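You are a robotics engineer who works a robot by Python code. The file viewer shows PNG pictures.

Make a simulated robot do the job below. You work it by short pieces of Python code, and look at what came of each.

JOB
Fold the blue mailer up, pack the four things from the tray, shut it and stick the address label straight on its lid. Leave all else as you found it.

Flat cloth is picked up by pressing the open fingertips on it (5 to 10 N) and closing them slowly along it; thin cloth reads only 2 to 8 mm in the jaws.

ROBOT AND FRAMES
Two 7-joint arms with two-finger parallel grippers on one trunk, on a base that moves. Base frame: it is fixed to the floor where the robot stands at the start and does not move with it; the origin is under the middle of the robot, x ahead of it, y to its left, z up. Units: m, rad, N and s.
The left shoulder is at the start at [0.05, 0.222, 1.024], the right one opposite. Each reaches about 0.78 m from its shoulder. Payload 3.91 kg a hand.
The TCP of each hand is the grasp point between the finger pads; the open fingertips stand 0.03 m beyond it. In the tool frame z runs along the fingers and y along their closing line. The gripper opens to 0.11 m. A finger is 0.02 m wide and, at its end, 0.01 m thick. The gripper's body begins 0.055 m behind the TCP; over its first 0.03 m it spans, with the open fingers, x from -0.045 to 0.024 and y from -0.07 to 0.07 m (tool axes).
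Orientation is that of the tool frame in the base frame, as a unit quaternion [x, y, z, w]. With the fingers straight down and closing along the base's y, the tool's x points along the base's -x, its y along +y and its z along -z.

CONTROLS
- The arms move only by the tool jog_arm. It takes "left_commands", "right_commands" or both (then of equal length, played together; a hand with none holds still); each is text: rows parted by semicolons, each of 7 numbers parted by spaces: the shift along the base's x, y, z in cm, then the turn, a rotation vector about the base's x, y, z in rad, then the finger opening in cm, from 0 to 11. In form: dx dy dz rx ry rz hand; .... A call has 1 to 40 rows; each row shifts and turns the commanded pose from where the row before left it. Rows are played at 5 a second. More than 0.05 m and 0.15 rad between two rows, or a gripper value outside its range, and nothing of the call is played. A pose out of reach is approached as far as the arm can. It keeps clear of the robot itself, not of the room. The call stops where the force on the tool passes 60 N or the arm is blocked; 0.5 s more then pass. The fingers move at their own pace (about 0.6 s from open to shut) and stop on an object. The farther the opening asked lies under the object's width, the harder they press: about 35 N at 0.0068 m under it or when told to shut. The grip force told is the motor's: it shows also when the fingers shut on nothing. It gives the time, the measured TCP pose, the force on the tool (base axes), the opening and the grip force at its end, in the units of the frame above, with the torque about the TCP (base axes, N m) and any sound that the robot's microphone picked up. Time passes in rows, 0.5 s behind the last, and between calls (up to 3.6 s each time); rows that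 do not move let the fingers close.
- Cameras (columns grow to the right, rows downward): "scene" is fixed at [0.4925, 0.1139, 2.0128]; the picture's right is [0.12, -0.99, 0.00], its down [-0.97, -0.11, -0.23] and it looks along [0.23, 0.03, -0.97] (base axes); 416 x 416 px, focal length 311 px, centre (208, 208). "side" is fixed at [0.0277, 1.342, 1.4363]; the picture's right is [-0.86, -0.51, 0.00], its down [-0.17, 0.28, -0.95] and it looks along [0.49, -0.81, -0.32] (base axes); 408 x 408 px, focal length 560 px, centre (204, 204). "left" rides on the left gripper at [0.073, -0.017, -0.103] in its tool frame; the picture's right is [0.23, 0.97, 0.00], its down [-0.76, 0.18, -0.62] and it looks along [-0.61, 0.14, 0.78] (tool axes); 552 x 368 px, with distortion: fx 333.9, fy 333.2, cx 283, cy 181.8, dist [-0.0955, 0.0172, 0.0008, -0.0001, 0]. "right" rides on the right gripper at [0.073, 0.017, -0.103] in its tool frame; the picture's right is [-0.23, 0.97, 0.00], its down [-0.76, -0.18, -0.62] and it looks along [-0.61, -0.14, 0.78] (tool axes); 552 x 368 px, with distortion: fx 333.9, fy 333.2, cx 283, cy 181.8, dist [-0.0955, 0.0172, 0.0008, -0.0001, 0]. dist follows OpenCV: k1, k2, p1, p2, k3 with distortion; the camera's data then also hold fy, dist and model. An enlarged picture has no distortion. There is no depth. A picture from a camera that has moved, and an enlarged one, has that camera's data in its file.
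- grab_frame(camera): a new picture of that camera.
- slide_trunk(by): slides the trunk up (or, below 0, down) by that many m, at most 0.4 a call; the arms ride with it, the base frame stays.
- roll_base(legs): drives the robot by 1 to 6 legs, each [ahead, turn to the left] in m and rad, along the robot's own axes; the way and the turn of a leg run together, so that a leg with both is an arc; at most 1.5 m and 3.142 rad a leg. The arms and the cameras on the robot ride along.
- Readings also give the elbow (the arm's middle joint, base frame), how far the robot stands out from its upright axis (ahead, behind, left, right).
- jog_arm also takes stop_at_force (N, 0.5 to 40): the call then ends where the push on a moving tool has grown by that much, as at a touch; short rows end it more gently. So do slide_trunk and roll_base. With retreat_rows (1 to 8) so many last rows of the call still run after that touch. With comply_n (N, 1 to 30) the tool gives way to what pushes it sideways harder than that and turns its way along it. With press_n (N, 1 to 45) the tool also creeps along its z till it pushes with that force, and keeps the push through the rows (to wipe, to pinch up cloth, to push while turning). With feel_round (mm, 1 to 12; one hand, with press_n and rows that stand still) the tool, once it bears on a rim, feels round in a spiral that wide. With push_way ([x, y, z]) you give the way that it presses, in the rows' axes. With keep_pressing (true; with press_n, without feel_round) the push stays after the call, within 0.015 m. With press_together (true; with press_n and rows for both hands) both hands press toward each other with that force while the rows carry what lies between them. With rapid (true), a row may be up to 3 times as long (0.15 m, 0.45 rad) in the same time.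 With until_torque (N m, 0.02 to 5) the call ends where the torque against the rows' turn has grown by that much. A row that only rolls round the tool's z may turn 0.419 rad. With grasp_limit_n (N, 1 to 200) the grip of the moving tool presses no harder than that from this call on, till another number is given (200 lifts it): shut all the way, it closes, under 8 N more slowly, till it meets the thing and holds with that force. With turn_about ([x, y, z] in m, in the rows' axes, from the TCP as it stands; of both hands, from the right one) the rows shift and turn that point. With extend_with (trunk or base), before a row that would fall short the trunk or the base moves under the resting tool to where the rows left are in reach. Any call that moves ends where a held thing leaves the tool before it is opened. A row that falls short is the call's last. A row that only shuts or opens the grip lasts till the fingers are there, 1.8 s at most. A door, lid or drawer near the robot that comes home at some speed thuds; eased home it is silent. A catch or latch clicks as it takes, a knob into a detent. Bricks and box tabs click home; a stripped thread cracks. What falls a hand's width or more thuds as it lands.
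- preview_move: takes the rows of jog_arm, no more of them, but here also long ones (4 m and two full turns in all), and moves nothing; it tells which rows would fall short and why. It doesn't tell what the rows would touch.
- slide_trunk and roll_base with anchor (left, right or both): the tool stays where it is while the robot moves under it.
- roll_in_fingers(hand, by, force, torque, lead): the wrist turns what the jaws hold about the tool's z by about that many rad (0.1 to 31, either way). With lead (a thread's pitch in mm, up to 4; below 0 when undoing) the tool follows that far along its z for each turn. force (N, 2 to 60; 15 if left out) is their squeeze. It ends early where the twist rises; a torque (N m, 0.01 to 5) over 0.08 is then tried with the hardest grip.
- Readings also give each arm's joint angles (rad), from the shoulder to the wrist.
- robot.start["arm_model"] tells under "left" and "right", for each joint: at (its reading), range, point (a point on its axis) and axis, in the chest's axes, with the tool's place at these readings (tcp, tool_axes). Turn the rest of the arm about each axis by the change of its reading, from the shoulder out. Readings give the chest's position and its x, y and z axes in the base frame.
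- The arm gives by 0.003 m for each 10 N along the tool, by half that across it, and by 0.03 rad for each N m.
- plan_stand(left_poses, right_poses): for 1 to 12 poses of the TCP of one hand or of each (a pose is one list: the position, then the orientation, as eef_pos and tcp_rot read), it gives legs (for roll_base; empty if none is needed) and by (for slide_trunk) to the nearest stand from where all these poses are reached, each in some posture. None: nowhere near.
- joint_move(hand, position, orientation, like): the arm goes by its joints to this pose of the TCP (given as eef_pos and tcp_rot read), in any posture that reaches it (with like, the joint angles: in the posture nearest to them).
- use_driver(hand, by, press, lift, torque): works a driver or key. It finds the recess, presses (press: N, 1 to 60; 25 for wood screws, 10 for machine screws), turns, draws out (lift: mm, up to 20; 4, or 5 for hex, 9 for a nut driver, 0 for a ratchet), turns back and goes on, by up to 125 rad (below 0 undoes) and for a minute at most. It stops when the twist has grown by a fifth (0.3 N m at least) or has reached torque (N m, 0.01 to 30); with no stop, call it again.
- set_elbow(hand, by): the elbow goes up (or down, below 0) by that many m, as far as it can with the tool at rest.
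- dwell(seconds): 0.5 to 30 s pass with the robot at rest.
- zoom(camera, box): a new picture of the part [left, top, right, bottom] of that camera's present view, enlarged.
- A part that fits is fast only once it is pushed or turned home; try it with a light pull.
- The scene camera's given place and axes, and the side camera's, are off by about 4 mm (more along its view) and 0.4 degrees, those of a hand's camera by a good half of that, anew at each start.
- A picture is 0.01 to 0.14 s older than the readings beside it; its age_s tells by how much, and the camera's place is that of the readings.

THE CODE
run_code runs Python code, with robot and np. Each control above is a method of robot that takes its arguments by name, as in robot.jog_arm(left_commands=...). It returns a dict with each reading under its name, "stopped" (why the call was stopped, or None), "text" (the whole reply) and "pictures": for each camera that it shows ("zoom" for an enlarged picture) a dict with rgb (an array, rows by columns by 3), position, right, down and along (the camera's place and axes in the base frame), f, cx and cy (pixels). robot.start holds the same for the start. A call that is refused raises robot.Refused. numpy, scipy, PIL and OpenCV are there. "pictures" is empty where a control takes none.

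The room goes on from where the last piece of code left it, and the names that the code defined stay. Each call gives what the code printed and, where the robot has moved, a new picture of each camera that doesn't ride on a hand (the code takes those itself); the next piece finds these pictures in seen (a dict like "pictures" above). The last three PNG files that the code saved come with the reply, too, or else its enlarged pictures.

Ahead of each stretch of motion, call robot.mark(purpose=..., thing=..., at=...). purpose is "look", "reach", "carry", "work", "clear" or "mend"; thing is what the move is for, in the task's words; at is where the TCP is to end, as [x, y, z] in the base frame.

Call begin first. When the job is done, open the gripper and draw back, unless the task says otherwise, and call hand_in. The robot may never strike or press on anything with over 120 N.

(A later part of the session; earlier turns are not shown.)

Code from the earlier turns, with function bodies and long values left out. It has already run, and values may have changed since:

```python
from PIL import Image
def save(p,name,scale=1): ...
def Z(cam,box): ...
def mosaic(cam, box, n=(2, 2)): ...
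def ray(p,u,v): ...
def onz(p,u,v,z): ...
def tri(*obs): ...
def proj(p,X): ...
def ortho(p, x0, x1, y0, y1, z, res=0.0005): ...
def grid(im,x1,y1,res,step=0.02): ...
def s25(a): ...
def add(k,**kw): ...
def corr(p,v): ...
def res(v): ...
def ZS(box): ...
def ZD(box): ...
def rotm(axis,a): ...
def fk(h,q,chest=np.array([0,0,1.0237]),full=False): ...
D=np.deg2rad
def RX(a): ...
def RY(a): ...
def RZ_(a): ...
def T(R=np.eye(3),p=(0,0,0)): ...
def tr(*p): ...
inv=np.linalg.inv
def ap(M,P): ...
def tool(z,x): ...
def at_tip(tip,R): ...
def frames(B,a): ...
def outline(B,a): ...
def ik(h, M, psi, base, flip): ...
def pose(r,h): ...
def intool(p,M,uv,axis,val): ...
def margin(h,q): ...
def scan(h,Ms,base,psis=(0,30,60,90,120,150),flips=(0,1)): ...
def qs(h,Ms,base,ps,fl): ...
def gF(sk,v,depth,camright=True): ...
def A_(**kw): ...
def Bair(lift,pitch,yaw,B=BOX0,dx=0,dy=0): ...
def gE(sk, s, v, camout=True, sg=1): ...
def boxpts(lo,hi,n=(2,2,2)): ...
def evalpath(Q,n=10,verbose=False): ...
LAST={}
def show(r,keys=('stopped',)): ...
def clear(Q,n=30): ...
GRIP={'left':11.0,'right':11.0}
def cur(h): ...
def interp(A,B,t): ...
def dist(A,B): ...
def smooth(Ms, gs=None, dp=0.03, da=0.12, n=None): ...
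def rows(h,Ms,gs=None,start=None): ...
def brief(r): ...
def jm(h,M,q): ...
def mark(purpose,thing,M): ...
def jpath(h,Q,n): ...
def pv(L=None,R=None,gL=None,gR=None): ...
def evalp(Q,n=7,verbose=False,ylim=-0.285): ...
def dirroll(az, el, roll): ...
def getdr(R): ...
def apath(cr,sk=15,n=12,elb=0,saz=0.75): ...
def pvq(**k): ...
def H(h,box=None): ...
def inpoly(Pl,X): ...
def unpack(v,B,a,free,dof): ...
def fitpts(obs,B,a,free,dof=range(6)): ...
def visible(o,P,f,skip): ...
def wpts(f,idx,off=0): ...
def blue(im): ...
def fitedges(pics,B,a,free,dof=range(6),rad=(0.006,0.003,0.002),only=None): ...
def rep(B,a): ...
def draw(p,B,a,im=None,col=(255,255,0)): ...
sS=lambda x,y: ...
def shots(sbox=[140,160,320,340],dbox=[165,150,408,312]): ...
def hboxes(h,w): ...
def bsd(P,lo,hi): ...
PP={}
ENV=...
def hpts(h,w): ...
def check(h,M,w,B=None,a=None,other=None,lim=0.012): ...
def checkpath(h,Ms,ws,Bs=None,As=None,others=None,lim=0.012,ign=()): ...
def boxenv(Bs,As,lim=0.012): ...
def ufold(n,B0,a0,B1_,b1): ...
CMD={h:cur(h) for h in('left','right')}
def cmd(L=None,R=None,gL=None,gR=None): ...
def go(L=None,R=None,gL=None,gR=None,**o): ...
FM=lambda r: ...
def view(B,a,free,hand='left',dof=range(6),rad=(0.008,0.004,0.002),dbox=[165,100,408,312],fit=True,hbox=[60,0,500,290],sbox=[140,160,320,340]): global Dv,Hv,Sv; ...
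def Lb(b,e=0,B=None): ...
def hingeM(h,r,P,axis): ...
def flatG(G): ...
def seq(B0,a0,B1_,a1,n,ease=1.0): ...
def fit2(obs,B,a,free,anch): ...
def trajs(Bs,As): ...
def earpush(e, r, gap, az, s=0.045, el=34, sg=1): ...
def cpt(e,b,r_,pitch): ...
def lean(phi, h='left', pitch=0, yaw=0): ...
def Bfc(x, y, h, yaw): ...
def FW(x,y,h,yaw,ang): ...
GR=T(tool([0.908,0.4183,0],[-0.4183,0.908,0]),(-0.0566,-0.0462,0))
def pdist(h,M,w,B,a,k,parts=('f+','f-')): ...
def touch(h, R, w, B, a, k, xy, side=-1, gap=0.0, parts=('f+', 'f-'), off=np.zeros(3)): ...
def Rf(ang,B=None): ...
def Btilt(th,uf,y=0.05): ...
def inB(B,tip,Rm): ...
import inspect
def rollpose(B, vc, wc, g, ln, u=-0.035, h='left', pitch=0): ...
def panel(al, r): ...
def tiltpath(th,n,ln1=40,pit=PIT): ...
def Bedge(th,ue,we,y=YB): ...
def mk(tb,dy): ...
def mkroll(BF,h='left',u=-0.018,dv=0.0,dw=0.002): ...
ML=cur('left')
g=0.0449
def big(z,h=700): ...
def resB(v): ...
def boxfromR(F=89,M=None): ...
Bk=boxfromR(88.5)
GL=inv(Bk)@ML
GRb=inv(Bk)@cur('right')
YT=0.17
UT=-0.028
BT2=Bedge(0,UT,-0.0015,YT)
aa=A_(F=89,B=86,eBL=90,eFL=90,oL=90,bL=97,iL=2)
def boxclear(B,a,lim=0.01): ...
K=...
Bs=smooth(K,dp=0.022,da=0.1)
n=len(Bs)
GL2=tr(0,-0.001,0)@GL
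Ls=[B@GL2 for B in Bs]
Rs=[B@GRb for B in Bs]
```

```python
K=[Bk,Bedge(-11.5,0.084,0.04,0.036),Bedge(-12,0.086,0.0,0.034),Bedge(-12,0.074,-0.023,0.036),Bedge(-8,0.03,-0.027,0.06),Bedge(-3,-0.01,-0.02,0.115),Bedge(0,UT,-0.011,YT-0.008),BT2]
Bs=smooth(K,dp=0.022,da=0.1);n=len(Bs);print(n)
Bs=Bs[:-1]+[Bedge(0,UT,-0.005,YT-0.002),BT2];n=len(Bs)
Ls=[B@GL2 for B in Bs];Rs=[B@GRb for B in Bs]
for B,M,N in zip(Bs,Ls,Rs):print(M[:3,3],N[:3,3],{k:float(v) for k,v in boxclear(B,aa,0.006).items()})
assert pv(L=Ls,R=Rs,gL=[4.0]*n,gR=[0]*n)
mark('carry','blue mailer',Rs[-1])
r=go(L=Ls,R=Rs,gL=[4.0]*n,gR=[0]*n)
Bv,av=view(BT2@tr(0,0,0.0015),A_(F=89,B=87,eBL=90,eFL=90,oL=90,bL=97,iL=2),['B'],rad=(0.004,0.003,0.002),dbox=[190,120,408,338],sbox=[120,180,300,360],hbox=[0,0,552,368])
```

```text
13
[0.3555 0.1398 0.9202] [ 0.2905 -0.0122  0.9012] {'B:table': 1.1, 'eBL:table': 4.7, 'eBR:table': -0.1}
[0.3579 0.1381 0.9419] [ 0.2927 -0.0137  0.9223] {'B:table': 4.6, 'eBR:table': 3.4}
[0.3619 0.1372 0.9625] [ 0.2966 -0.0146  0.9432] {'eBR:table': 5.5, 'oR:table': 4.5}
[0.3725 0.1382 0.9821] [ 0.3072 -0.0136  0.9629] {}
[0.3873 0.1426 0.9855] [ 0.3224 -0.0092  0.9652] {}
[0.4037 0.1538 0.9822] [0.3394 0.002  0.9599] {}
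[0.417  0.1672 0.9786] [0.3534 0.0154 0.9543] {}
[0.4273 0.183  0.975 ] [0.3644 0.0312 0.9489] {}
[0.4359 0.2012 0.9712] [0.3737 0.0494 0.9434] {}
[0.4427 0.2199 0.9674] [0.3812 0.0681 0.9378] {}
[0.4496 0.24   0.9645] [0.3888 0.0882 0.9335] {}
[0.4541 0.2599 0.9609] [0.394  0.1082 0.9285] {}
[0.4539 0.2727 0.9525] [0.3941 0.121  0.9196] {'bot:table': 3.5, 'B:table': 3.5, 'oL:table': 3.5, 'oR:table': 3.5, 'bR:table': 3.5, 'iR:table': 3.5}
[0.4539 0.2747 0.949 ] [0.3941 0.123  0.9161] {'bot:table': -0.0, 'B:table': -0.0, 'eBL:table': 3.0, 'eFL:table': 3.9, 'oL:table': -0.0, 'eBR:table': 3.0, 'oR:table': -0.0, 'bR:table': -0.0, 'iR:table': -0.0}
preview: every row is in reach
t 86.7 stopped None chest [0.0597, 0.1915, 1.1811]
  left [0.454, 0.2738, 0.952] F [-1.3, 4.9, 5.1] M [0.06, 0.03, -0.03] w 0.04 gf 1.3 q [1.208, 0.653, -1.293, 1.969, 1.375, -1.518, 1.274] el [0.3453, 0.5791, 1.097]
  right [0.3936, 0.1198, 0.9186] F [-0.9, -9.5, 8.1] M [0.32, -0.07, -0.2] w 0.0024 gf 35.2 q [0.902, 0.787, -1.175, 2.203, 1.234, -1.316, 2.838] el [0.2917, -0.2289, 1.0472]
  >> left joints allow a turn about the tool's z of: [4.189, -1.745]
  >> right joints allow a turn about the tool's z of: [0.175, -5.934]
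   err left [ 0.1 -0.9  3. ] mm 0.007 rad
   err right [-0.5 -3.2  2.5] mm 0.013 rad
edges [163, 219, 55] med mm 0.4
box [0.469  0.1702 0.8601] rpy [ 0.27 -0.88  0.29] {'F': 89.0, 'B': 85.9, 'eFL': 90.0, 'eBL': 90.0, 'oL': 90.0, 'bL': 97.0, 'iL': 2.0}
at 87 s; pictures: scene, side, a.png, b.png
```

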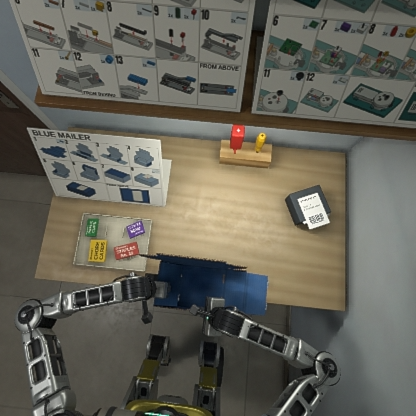

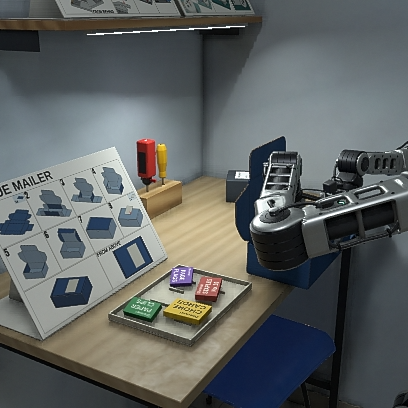

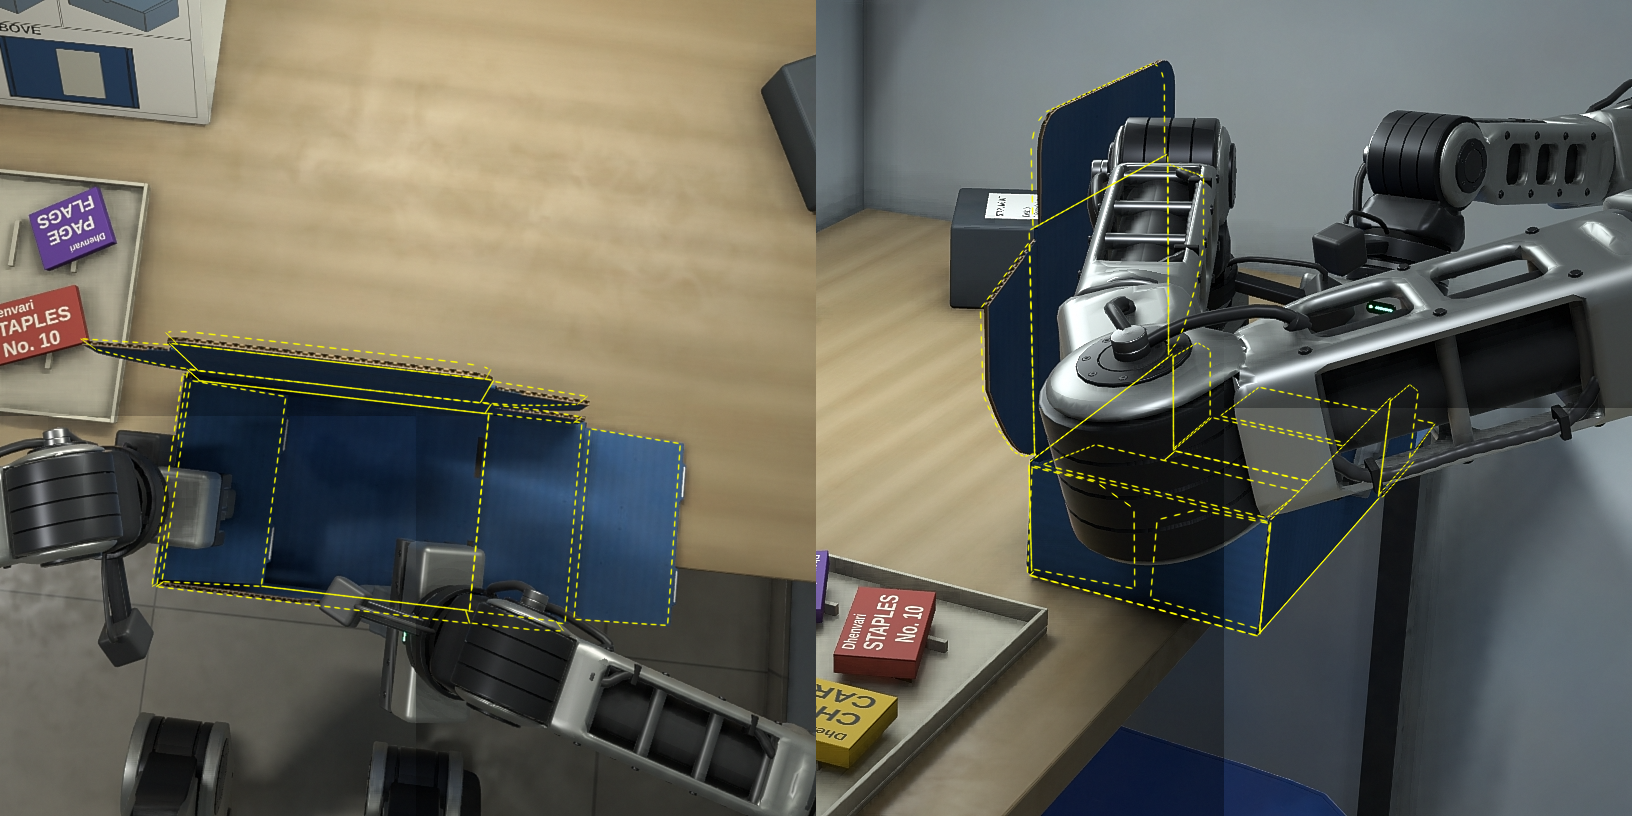

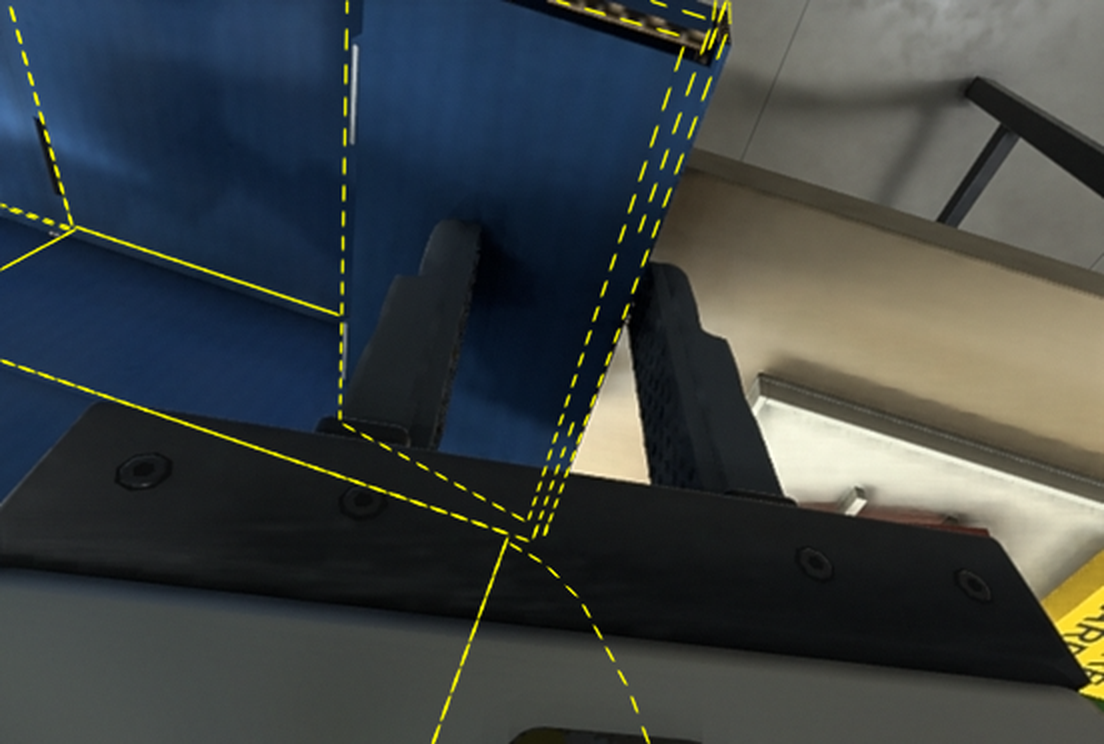

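```python
B2=T(RZ_(D(0.6)),(0.469,0.1702,0.8595))
print(inv(B2)@CMD['left'],ap(inv(B2),ap(CMD['left'],(0,0.02,0.03))))
def outerpose(B,vo,wi,g,ln,u,h='left'):
    # outer pad's tip at v=vo, inner pad's tip at height wi
    return rollpose(B,vo-g*np.cos(D(ln)),wi,g,ln,u=u,h=h)
KK=[(0.058,0.04,10),(0.049,0.04,7.5),(0.041,0.036,5),(0.034,0.030,3),(0.029,0.022,1),(0.027,0.015,0),(0.027,0.0105,0)]
P=[outerpose(B2,0.1182,w_,g_,ln,-0.0135) for w_,g_,ln in KK];G=[k[1]*100 for k in KK]
Rt=cur('right');Rt[2,3]+=0.0005
Rs=smooth([CMD['right'],Rt],n=2)+[Rt]*(len(P)-2)
for M in P:print(M[:3,3])
checkpath('left',P,G,B2,A_(F=89,B=88,eBL=90,eFL=90,oL=90,bL=90,iL=90),('right',Rt,0.0025))
assert pv(L=P,R=Rs,gL=G,gR=[0]*len(P))
mark('work','blue mailer: left inner wall',P[-1])
r=go(L=P,R=Rs,gL=G,gR=[0]*len(P))
Bv,av=view(B2@tr(0,0,0.0015),A_(F=89,B=88,eBL=90,eFL=90,oL=90,bL=90,iL=90),['B'],rad=(0.004,0.003,0.002),dbox=[190,120,408,338],sbox=[120,180,300,360],hbox=[0,0,552,368])
z3=H('left',[200,0,440,240]);Image.fromarray(big(z3,900)).save('c.png')
```

```text
[[-0.9998 -0.0048  0.0188 -0.014 ]
 [-0.0087  0.9779 -0.2091  0.1047]
 [-0.0174 -0.2092 -0.9777  0.0895]
 [ 0.      0.      0.      1.    ]] [-0.0135  0.118   0.056 ]
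[0.4544 0.2738 0.9436]
[0.4544 0.2723 0.9356]
[0.4544 0.2729 0.9288]
[0.4544 0.2748 0.9227]
[0.4544 0.2778 0.9183]
[0.4543 0.2808 0.9165]
[0.4543 0.283  0.9165]
 clearance left (mm,row): {'f+:eBL': (9, 5), 'f+:eFL': (4, 1), 'f+:oL': (1, 1), 'f+:bL': (1, 6), 'f+:iL': (7, 2), 'f-:bL': (0, 7), 'f-:iL': (0, 7), 'f-:eBL': (9, 7), 'f-:eFL': (4, 7), 'f-:oL': (7, 7)}
preview: every row is in reach
t 88.3 stopped None chest [0.0596, 0.1915, 1.1811]
  left [0.4557, 0.2782, 0.9241] F [1.0, -5.2, 16.4] M [-0.59, 0.07, -0.11] w 0.0211 gf 22.5 q [1.225, 0.56, -1.391, 1.892, 1.299, -1.623, 1.3] el [0.3576, 0.5534, 1.0956]
  right [0.3933, 0.1209, 0.9198] F [0.0, -2.2, 3.0] M [-0.19, -0.05, -0.32] w 0.0024 gf 35.0 q [0.902, 0.787, -1.175, 2.208, 1.232, -1.318, 2.843] el [0.2875, -0.2285, 1.0476]
  >> left joints allow a turn about the tool's z of: [4.363, -1.745]
  >> right joints allow a turn about the tool's z of: [0.175, -5.934]
   err left [ 1.4 -4.8  7.6] mm 0.032 rad
   err right [-0.3  1.1  0.7] mm 0.004 rad
edges [145, 271, 14] med mm 0.36
box [0.4683 0.1721 0.8605] rpy [ 0.58 -0.5   0.1 ] {'F': 89.0, 'B': 86.7, 'eFL': 90.0, 'eBL': 90.0, 'oL': 90.0, 'bL': 90.0, 'iL': 90.0}
at 88 s; pictures: scene, side, a.png, b.png, c.png
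```

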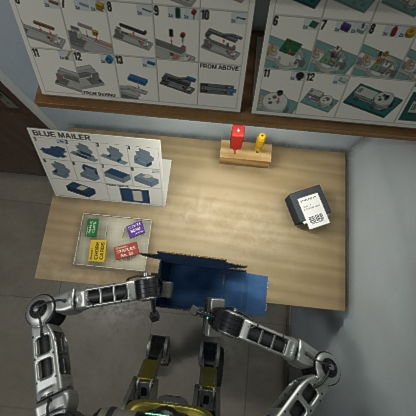

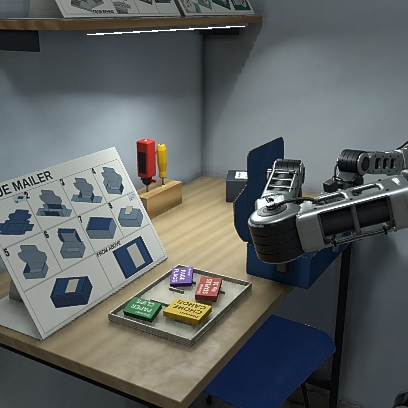

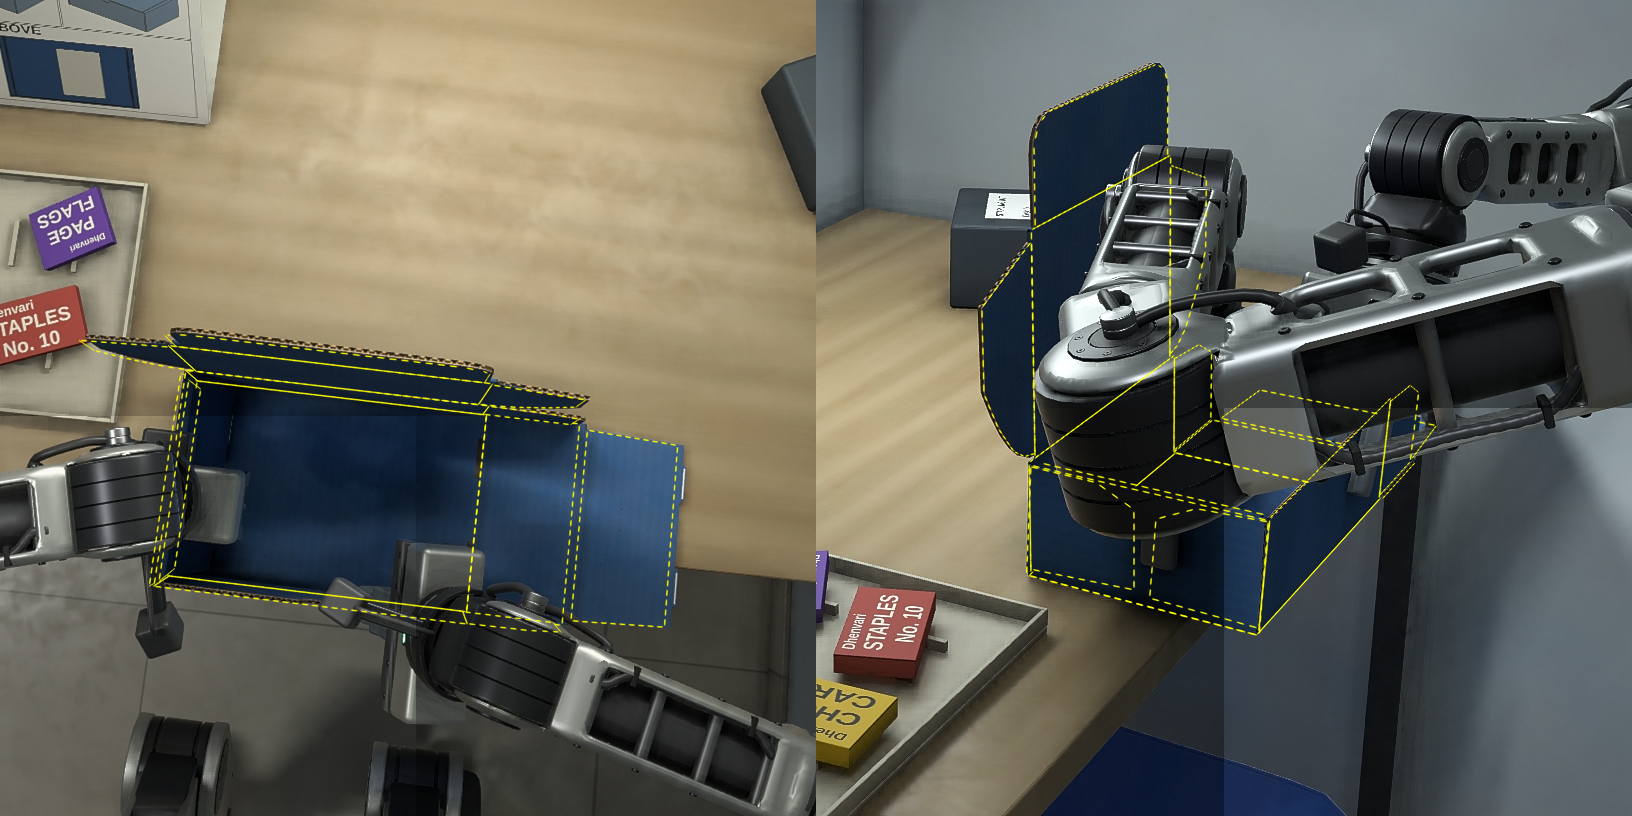

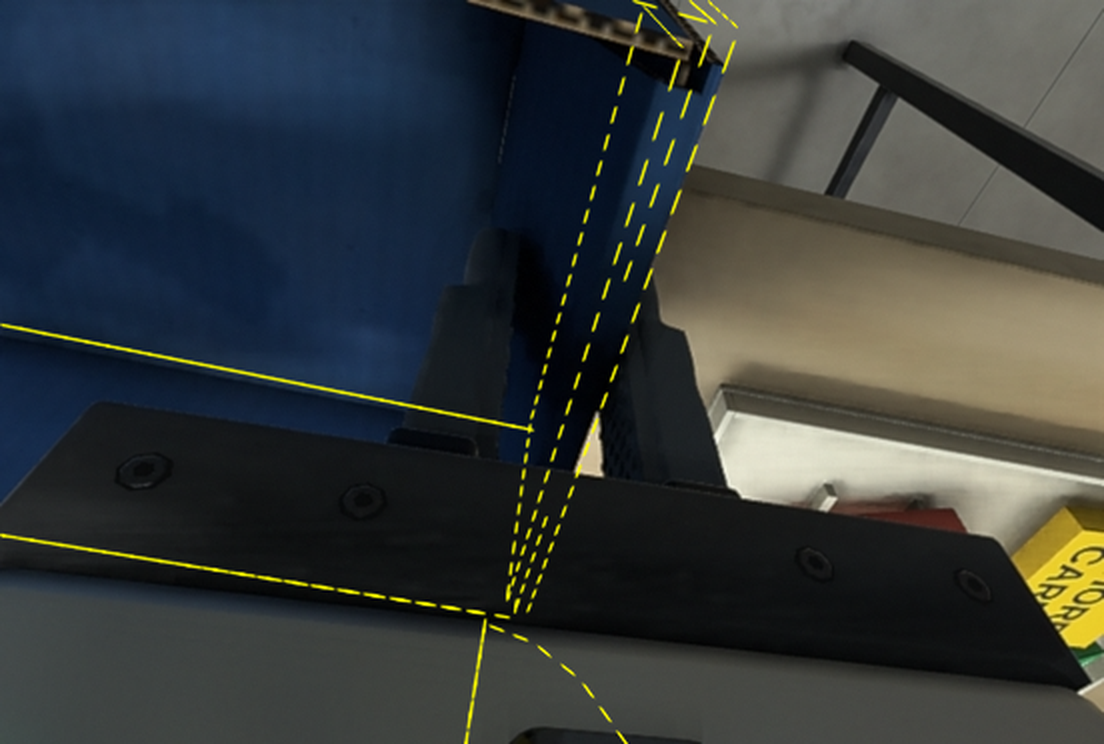

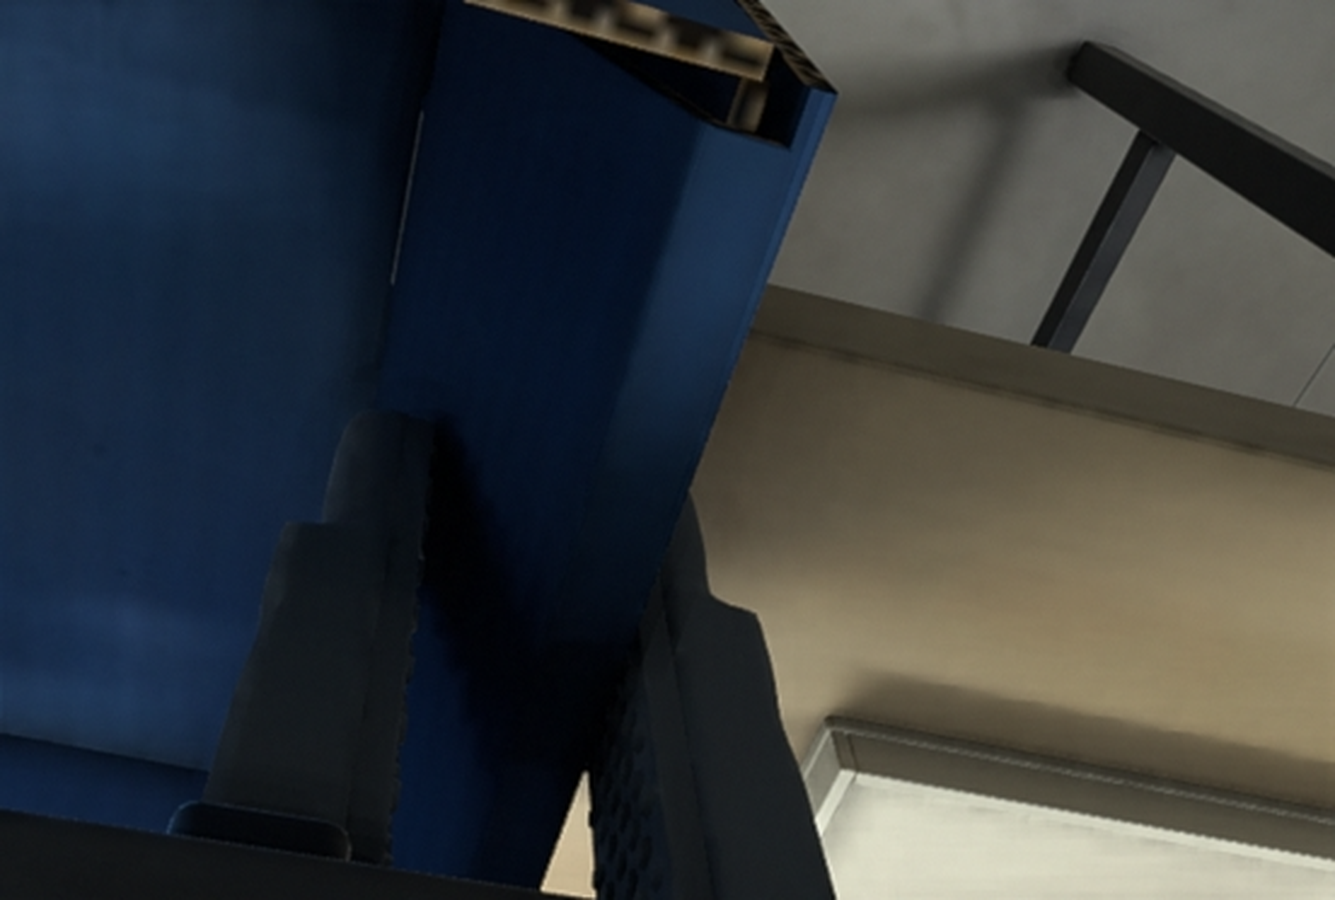

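```python
M0=CMD['left'];P=[tr(0,0,0.004)@M0,tr(0,0,0.0085)@M0,tr(0,0,0.0095)@M0,tr(0,0,0.0095)@M0]
mark('work','blue mailer: left inner wall',P[-1])
r=go(L=P,gL=[0.6,0,0,0])
z3=H('left',[200,0,440,240]);Image.fromarray(big(z3,900)).save('c.png')
```

```text
t 89.2 stopped None chest [0.0607, 0.1918, 1.1799]
  left [0.4548, 0.2801, 0.9252] F [0.8, -2.2, 0.2] M [-0.44, -0.18, 0.1] w 0.0211 gf 21.8 q [1.229, 0.562, -1.391, 1.902, 1.3, -1.637, 1.312] el [0.3586, 0.555, 1.0974]
  right [0.3927, 0.1227, 0.9211] F [0.1, 1.7, 3.2] M [0.24, 0.09, -0.01] w 0.0024 gf 35.1 q [0.904, 0.785, -1.173, 2.206, 1.237, -1.314, 2.838] el [0.2915, -0.2286, 1.0457]
  >> left joints allow a turn about the tool's z of: [4.363, -1.745]
   err left [ 0.5 -2.9 -0.8] mm 0.02 rad
at 89 s; pictures: scene, side, c.png
```

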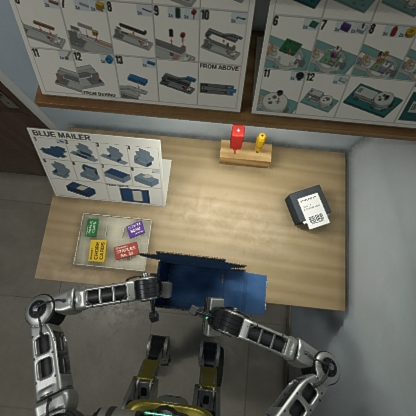

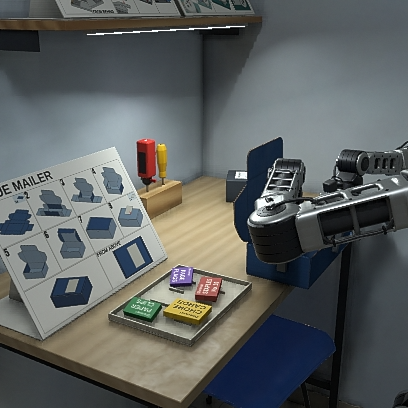

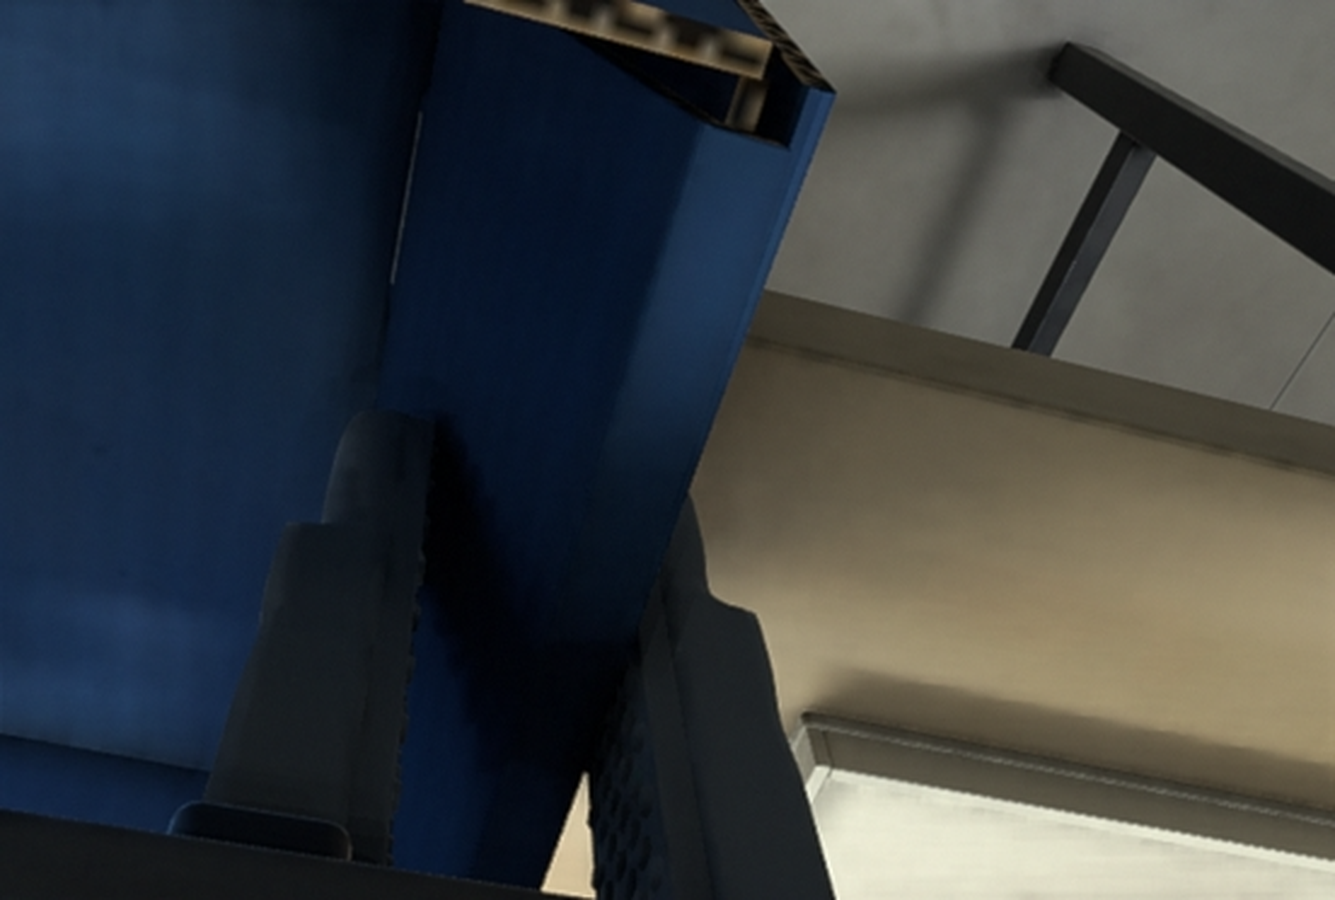

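```python
import linecache
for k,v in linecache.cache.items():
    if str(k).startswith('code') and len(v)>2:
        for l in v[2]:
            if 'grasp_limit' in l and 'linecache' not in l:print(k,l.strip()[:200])
print(LAST['r']['text'])
z1=Z('scene',[150,255,200,305]);Image.fromarray(np.clip(big(z1,900).astype(float)*1.8,0,255).astype(np.uint8)).save('a.png')
z3=H('left',[230,0,350,120]);Image.fromarray(np.clip(big(z3,900).astype(float)*2.5,0,255).astype(np.uint8)).save('c.png')
z4=H('right',[200,0,552,240]);Image.fromarray(big(z4,700)).save('b.png')
```

```text
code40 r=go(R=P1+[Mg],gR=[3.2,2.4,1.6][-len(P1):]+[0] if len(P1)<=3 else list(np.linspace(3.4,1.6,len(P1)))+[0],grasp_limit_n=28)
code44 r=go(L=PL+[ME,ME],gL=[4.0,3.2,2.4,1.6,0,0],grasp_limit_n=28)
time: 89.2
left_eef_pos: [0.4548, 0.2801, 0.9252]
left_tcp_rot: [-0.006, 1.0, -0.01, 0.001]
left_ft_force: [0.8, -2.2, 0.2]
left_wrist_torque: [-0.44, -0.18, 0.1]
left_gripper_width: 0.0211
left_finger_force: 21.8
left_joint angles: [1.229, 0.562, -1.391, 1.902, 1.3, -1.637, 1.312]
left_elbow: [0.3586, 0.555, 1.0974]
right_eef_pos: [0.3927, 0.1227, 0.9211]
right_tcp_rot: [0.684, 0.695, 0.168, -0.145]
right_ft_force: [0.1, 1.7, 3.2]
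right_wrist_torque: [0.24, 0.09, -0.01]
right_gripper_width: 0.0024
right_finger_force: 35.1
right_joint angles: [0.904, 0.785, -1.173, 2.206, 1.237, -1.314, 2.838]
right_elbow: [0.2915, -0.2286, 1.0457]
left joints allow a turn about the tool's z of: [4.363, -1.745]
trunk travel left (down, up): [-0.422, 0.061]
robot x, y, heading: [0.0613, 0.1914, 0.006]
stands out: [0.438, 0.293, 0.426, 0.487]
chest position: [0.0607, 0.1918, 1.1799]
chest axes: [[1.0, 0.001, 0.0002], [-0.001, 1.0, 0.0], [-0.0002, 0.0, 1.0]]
at 89 s; pictures: a.png, c.png, b.png
```

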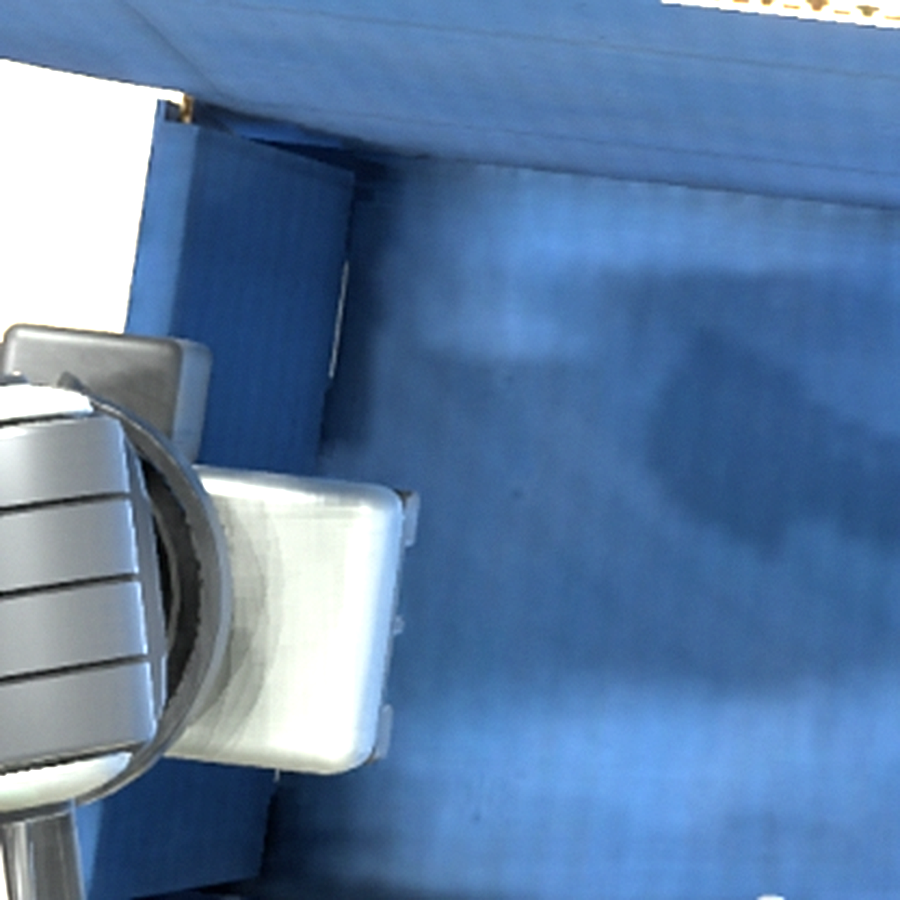

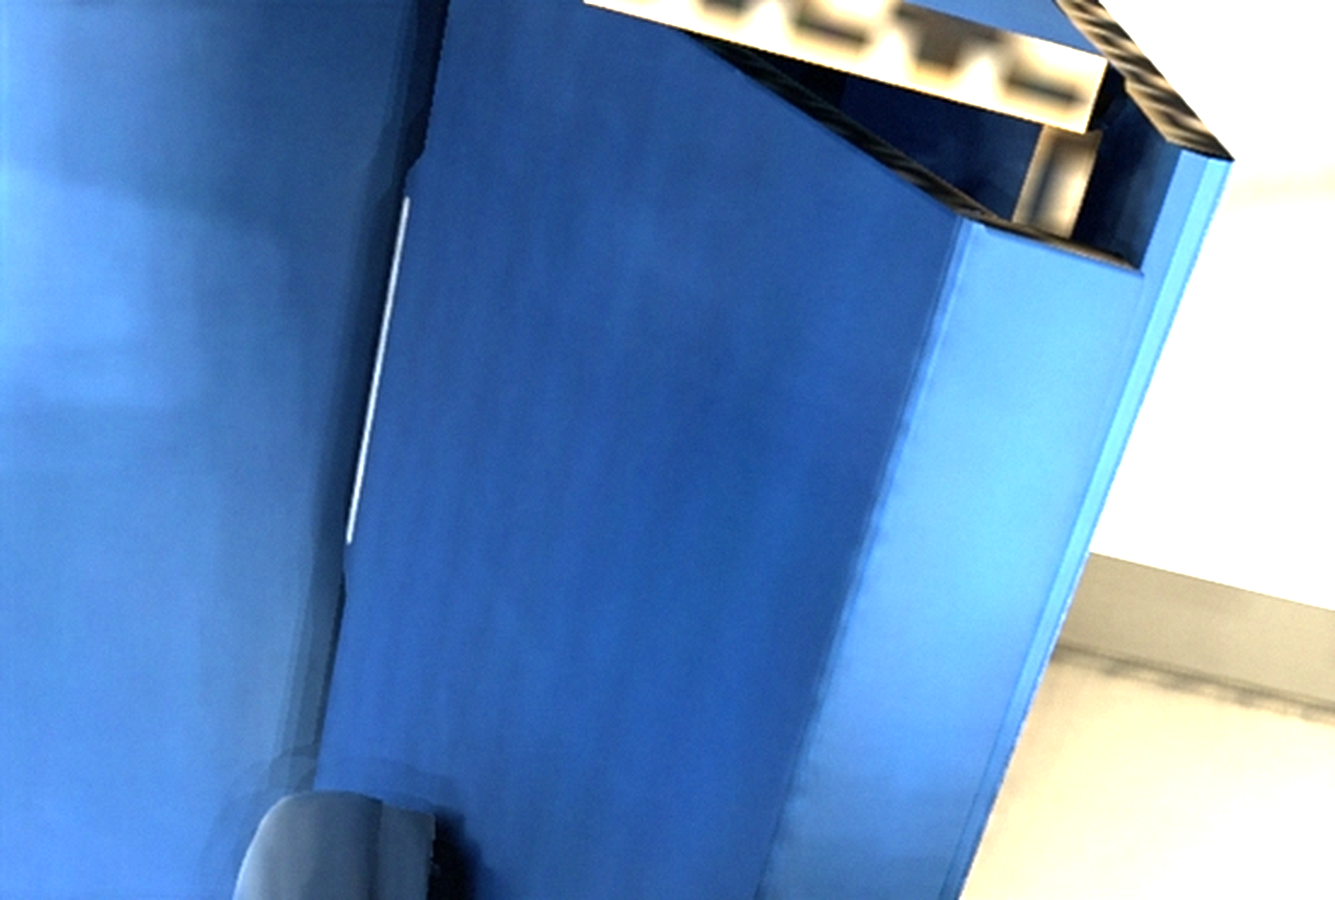

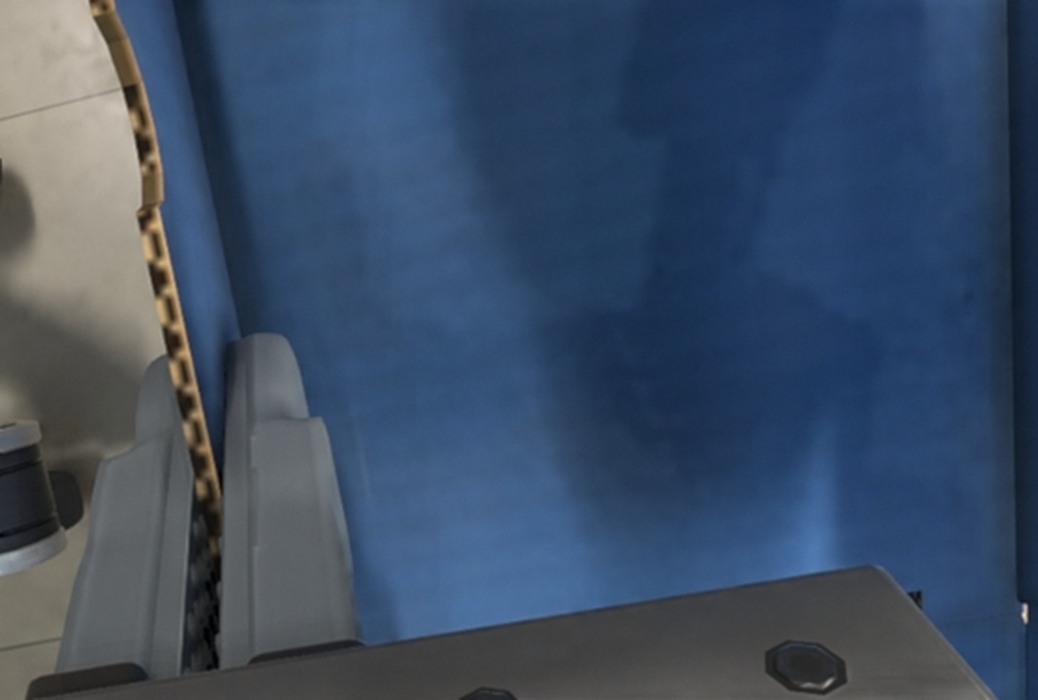

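```python
M0=CMD['left'];print(M0[:3,3])
def at(M,x=None,y=None,z=None):
    N=M.copy()
    for i,v in enumerate((x,y,z)):
        if v is not None:N[i,3]=v
    return N
P=[M0,at(M0,y=0.2765,z=0.918),at(M0,y=0.2750,z=0.907),at(M0,y=0.2755,z=0.9015),at(M0,y=0.2795,z=0.9015),at(M0,y=0.2835,z=0.902),at(M0,y=0.2855,z=0.9025),at(M0,y=0.2855,z=0.9025)]
G=[2.8,3.2,3.2,3.2,2.3,1.4,0,0]
checkpath('left',P,G,B2@tr(0,0.003,0),A_(F=89,B=88,eBL=90,eFL=90,oL=90,bL=90,iL=90),('right',CMD['right'],0.0025))
assert pv(L=P,gL=G)
mark('work','blue mailer: left inner wall',P[-1])
r=go(L=P,gL=G,grasp_limit_n=200)
z1=Z('scene',[150,255,200,305]);Image.fromarray(np.clip(big(z1,700).astype(float)*1.8,0,255).astype(np.uint8)).save('a.png')
z3=H('left',[200,0,440,200]);Image.fromarray(np.clip(big(z3,800).astype(float)*2,0,255).astype(np.uint8)).save('c.png')
```

```text
[0.4543 0.283  0.926 ]
 clearance left (mm,row): {'f+:eFL': (-2, 7), 'f+:oL': (-5, 7), 'f+:bL': (-5, 7), 'f-:bL': (-5, 7), 'f-:iL': (-5, 7), 'f+:eBL': (7, 7), 'f+:iL': (2, 7), 'f+:bot': (11, 4), 'f-:bot': (10, 4), 'f-:eBL': (7, 7), 'f-:eFL': (-1, 7), 'f-:oL': (2, 7)}
preview: every row is in reach
t 91.4 stopped None chest [0.0604, 0.1917, 1.1802]
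  left [0.4549, 0.2846, 0.9044] F [0.0, 1.6, 5.5] M [-0.03, 0.08, -0.03] w 0.0088 gf 31.3 q [1.211, 0.567, -1.438, 1.885, 1.265, -1.599, 1.304] el [0.3568, 0.5597, 1.0914]
  right [0.393, 0.1217, 0.9198] F [-0.2, -1.1, 2.5] M [0.35, -0.09, 0.0] w 0.0024 gf 34.9 q [0.904, 0.785, -1.176, 2.208, 1.232, -1.318, 2.838] el [0.2915, -0.2286, 1.0457]
  >> left joints allow a turn about the tool's z of: [4.363, -1.92]
   err left [ 0.6 -0.9  1.9] mm 0.005 rad
at 91 s; pictures: scene, side, a.png, c.png
```

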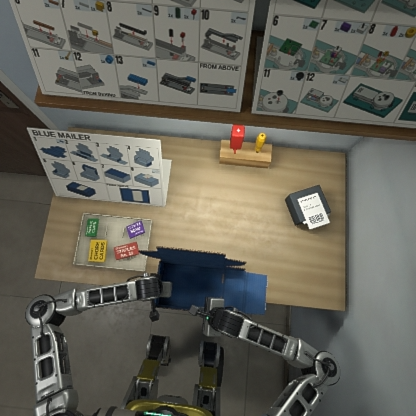

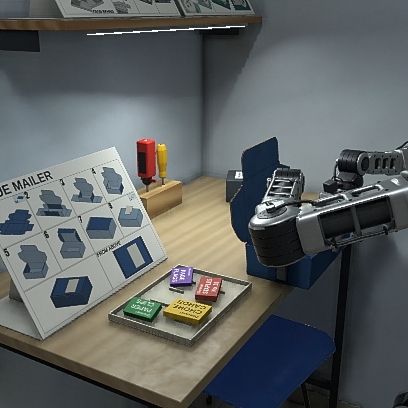

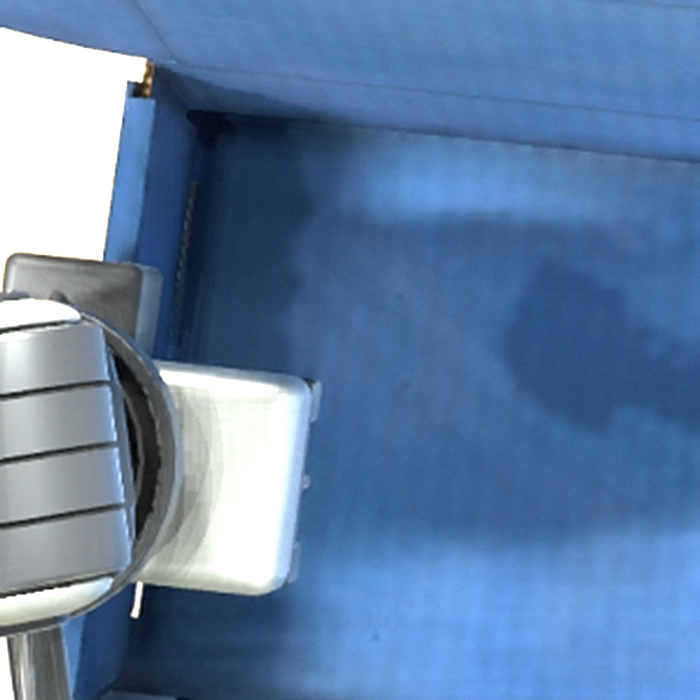

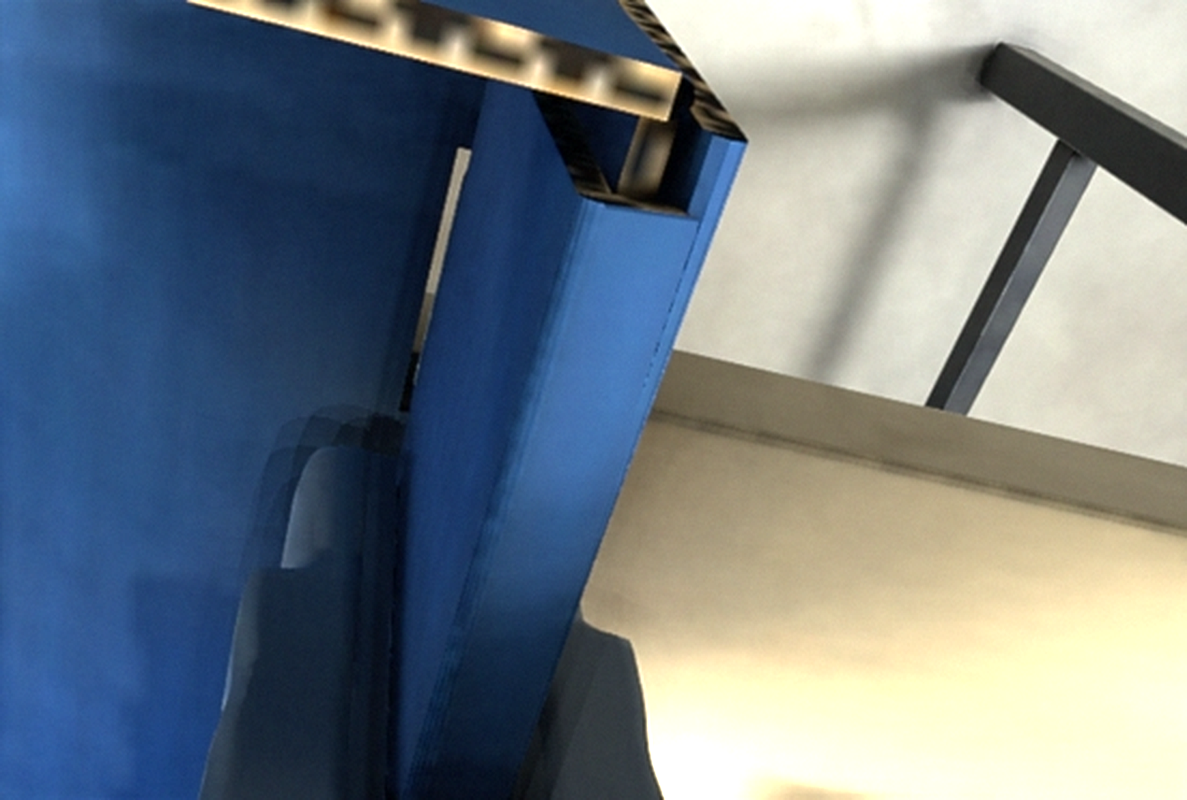

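```python
M0=CMD['left']
P=[M0,M0,at(M0,z=0.9005),at(M0,z=0.8985),at(M0,z=0.8975)]
mark('work','blue mailer: left tabs into their slots',P[-1])
r=go(L=P,gL=[0]*5,grasp_limit_n=6)
z1=Z('scene',[150,255,200,305]);Image.fromarray(np.clip(big(z1,700).astype(float)*1.8,0,255).astype(np.uint8)).save('a.png')
z3=H('left',[200,0,440,200]);Image.fromarray(np.clip(big(z3,800).astype(float)*2,0,255).astype(np.uint8)).save('c.png')
```

```text
t 92.9 stopped None chest [0.0602, 0.1917, 1.1802]
  left [0.4538, 0.2858, 0.9006] F [0.8, 0.8, 8.1] M [-0.01, 0.03, 0.0] w 0.0098 gf 7.3 q [1.206, 0.564, -1.442, 1.88, 1.258, -1.597, 1.304] el [0.3545, 0.5554, 1.091]
  right [0.393, 0.1217, 0.9198] F [0.4, -1.0, 3.4] M [0.11, -0.03, 0.04] w 0.0024 gf 34.8 q [0.904, 0.785, -1.176, 2.208, 1.232, -1.318, 2.838] el [0.2915, -0.2286, 1.0457]
  >> left joints allow a turn about the tool's z of: [4.363, -1.745]
  >> heard: click, click
   err left [-0.5  0.3  3.1] mm 0.004 rad
at 93 s; pictures: scene, side, a.png, c.png
```

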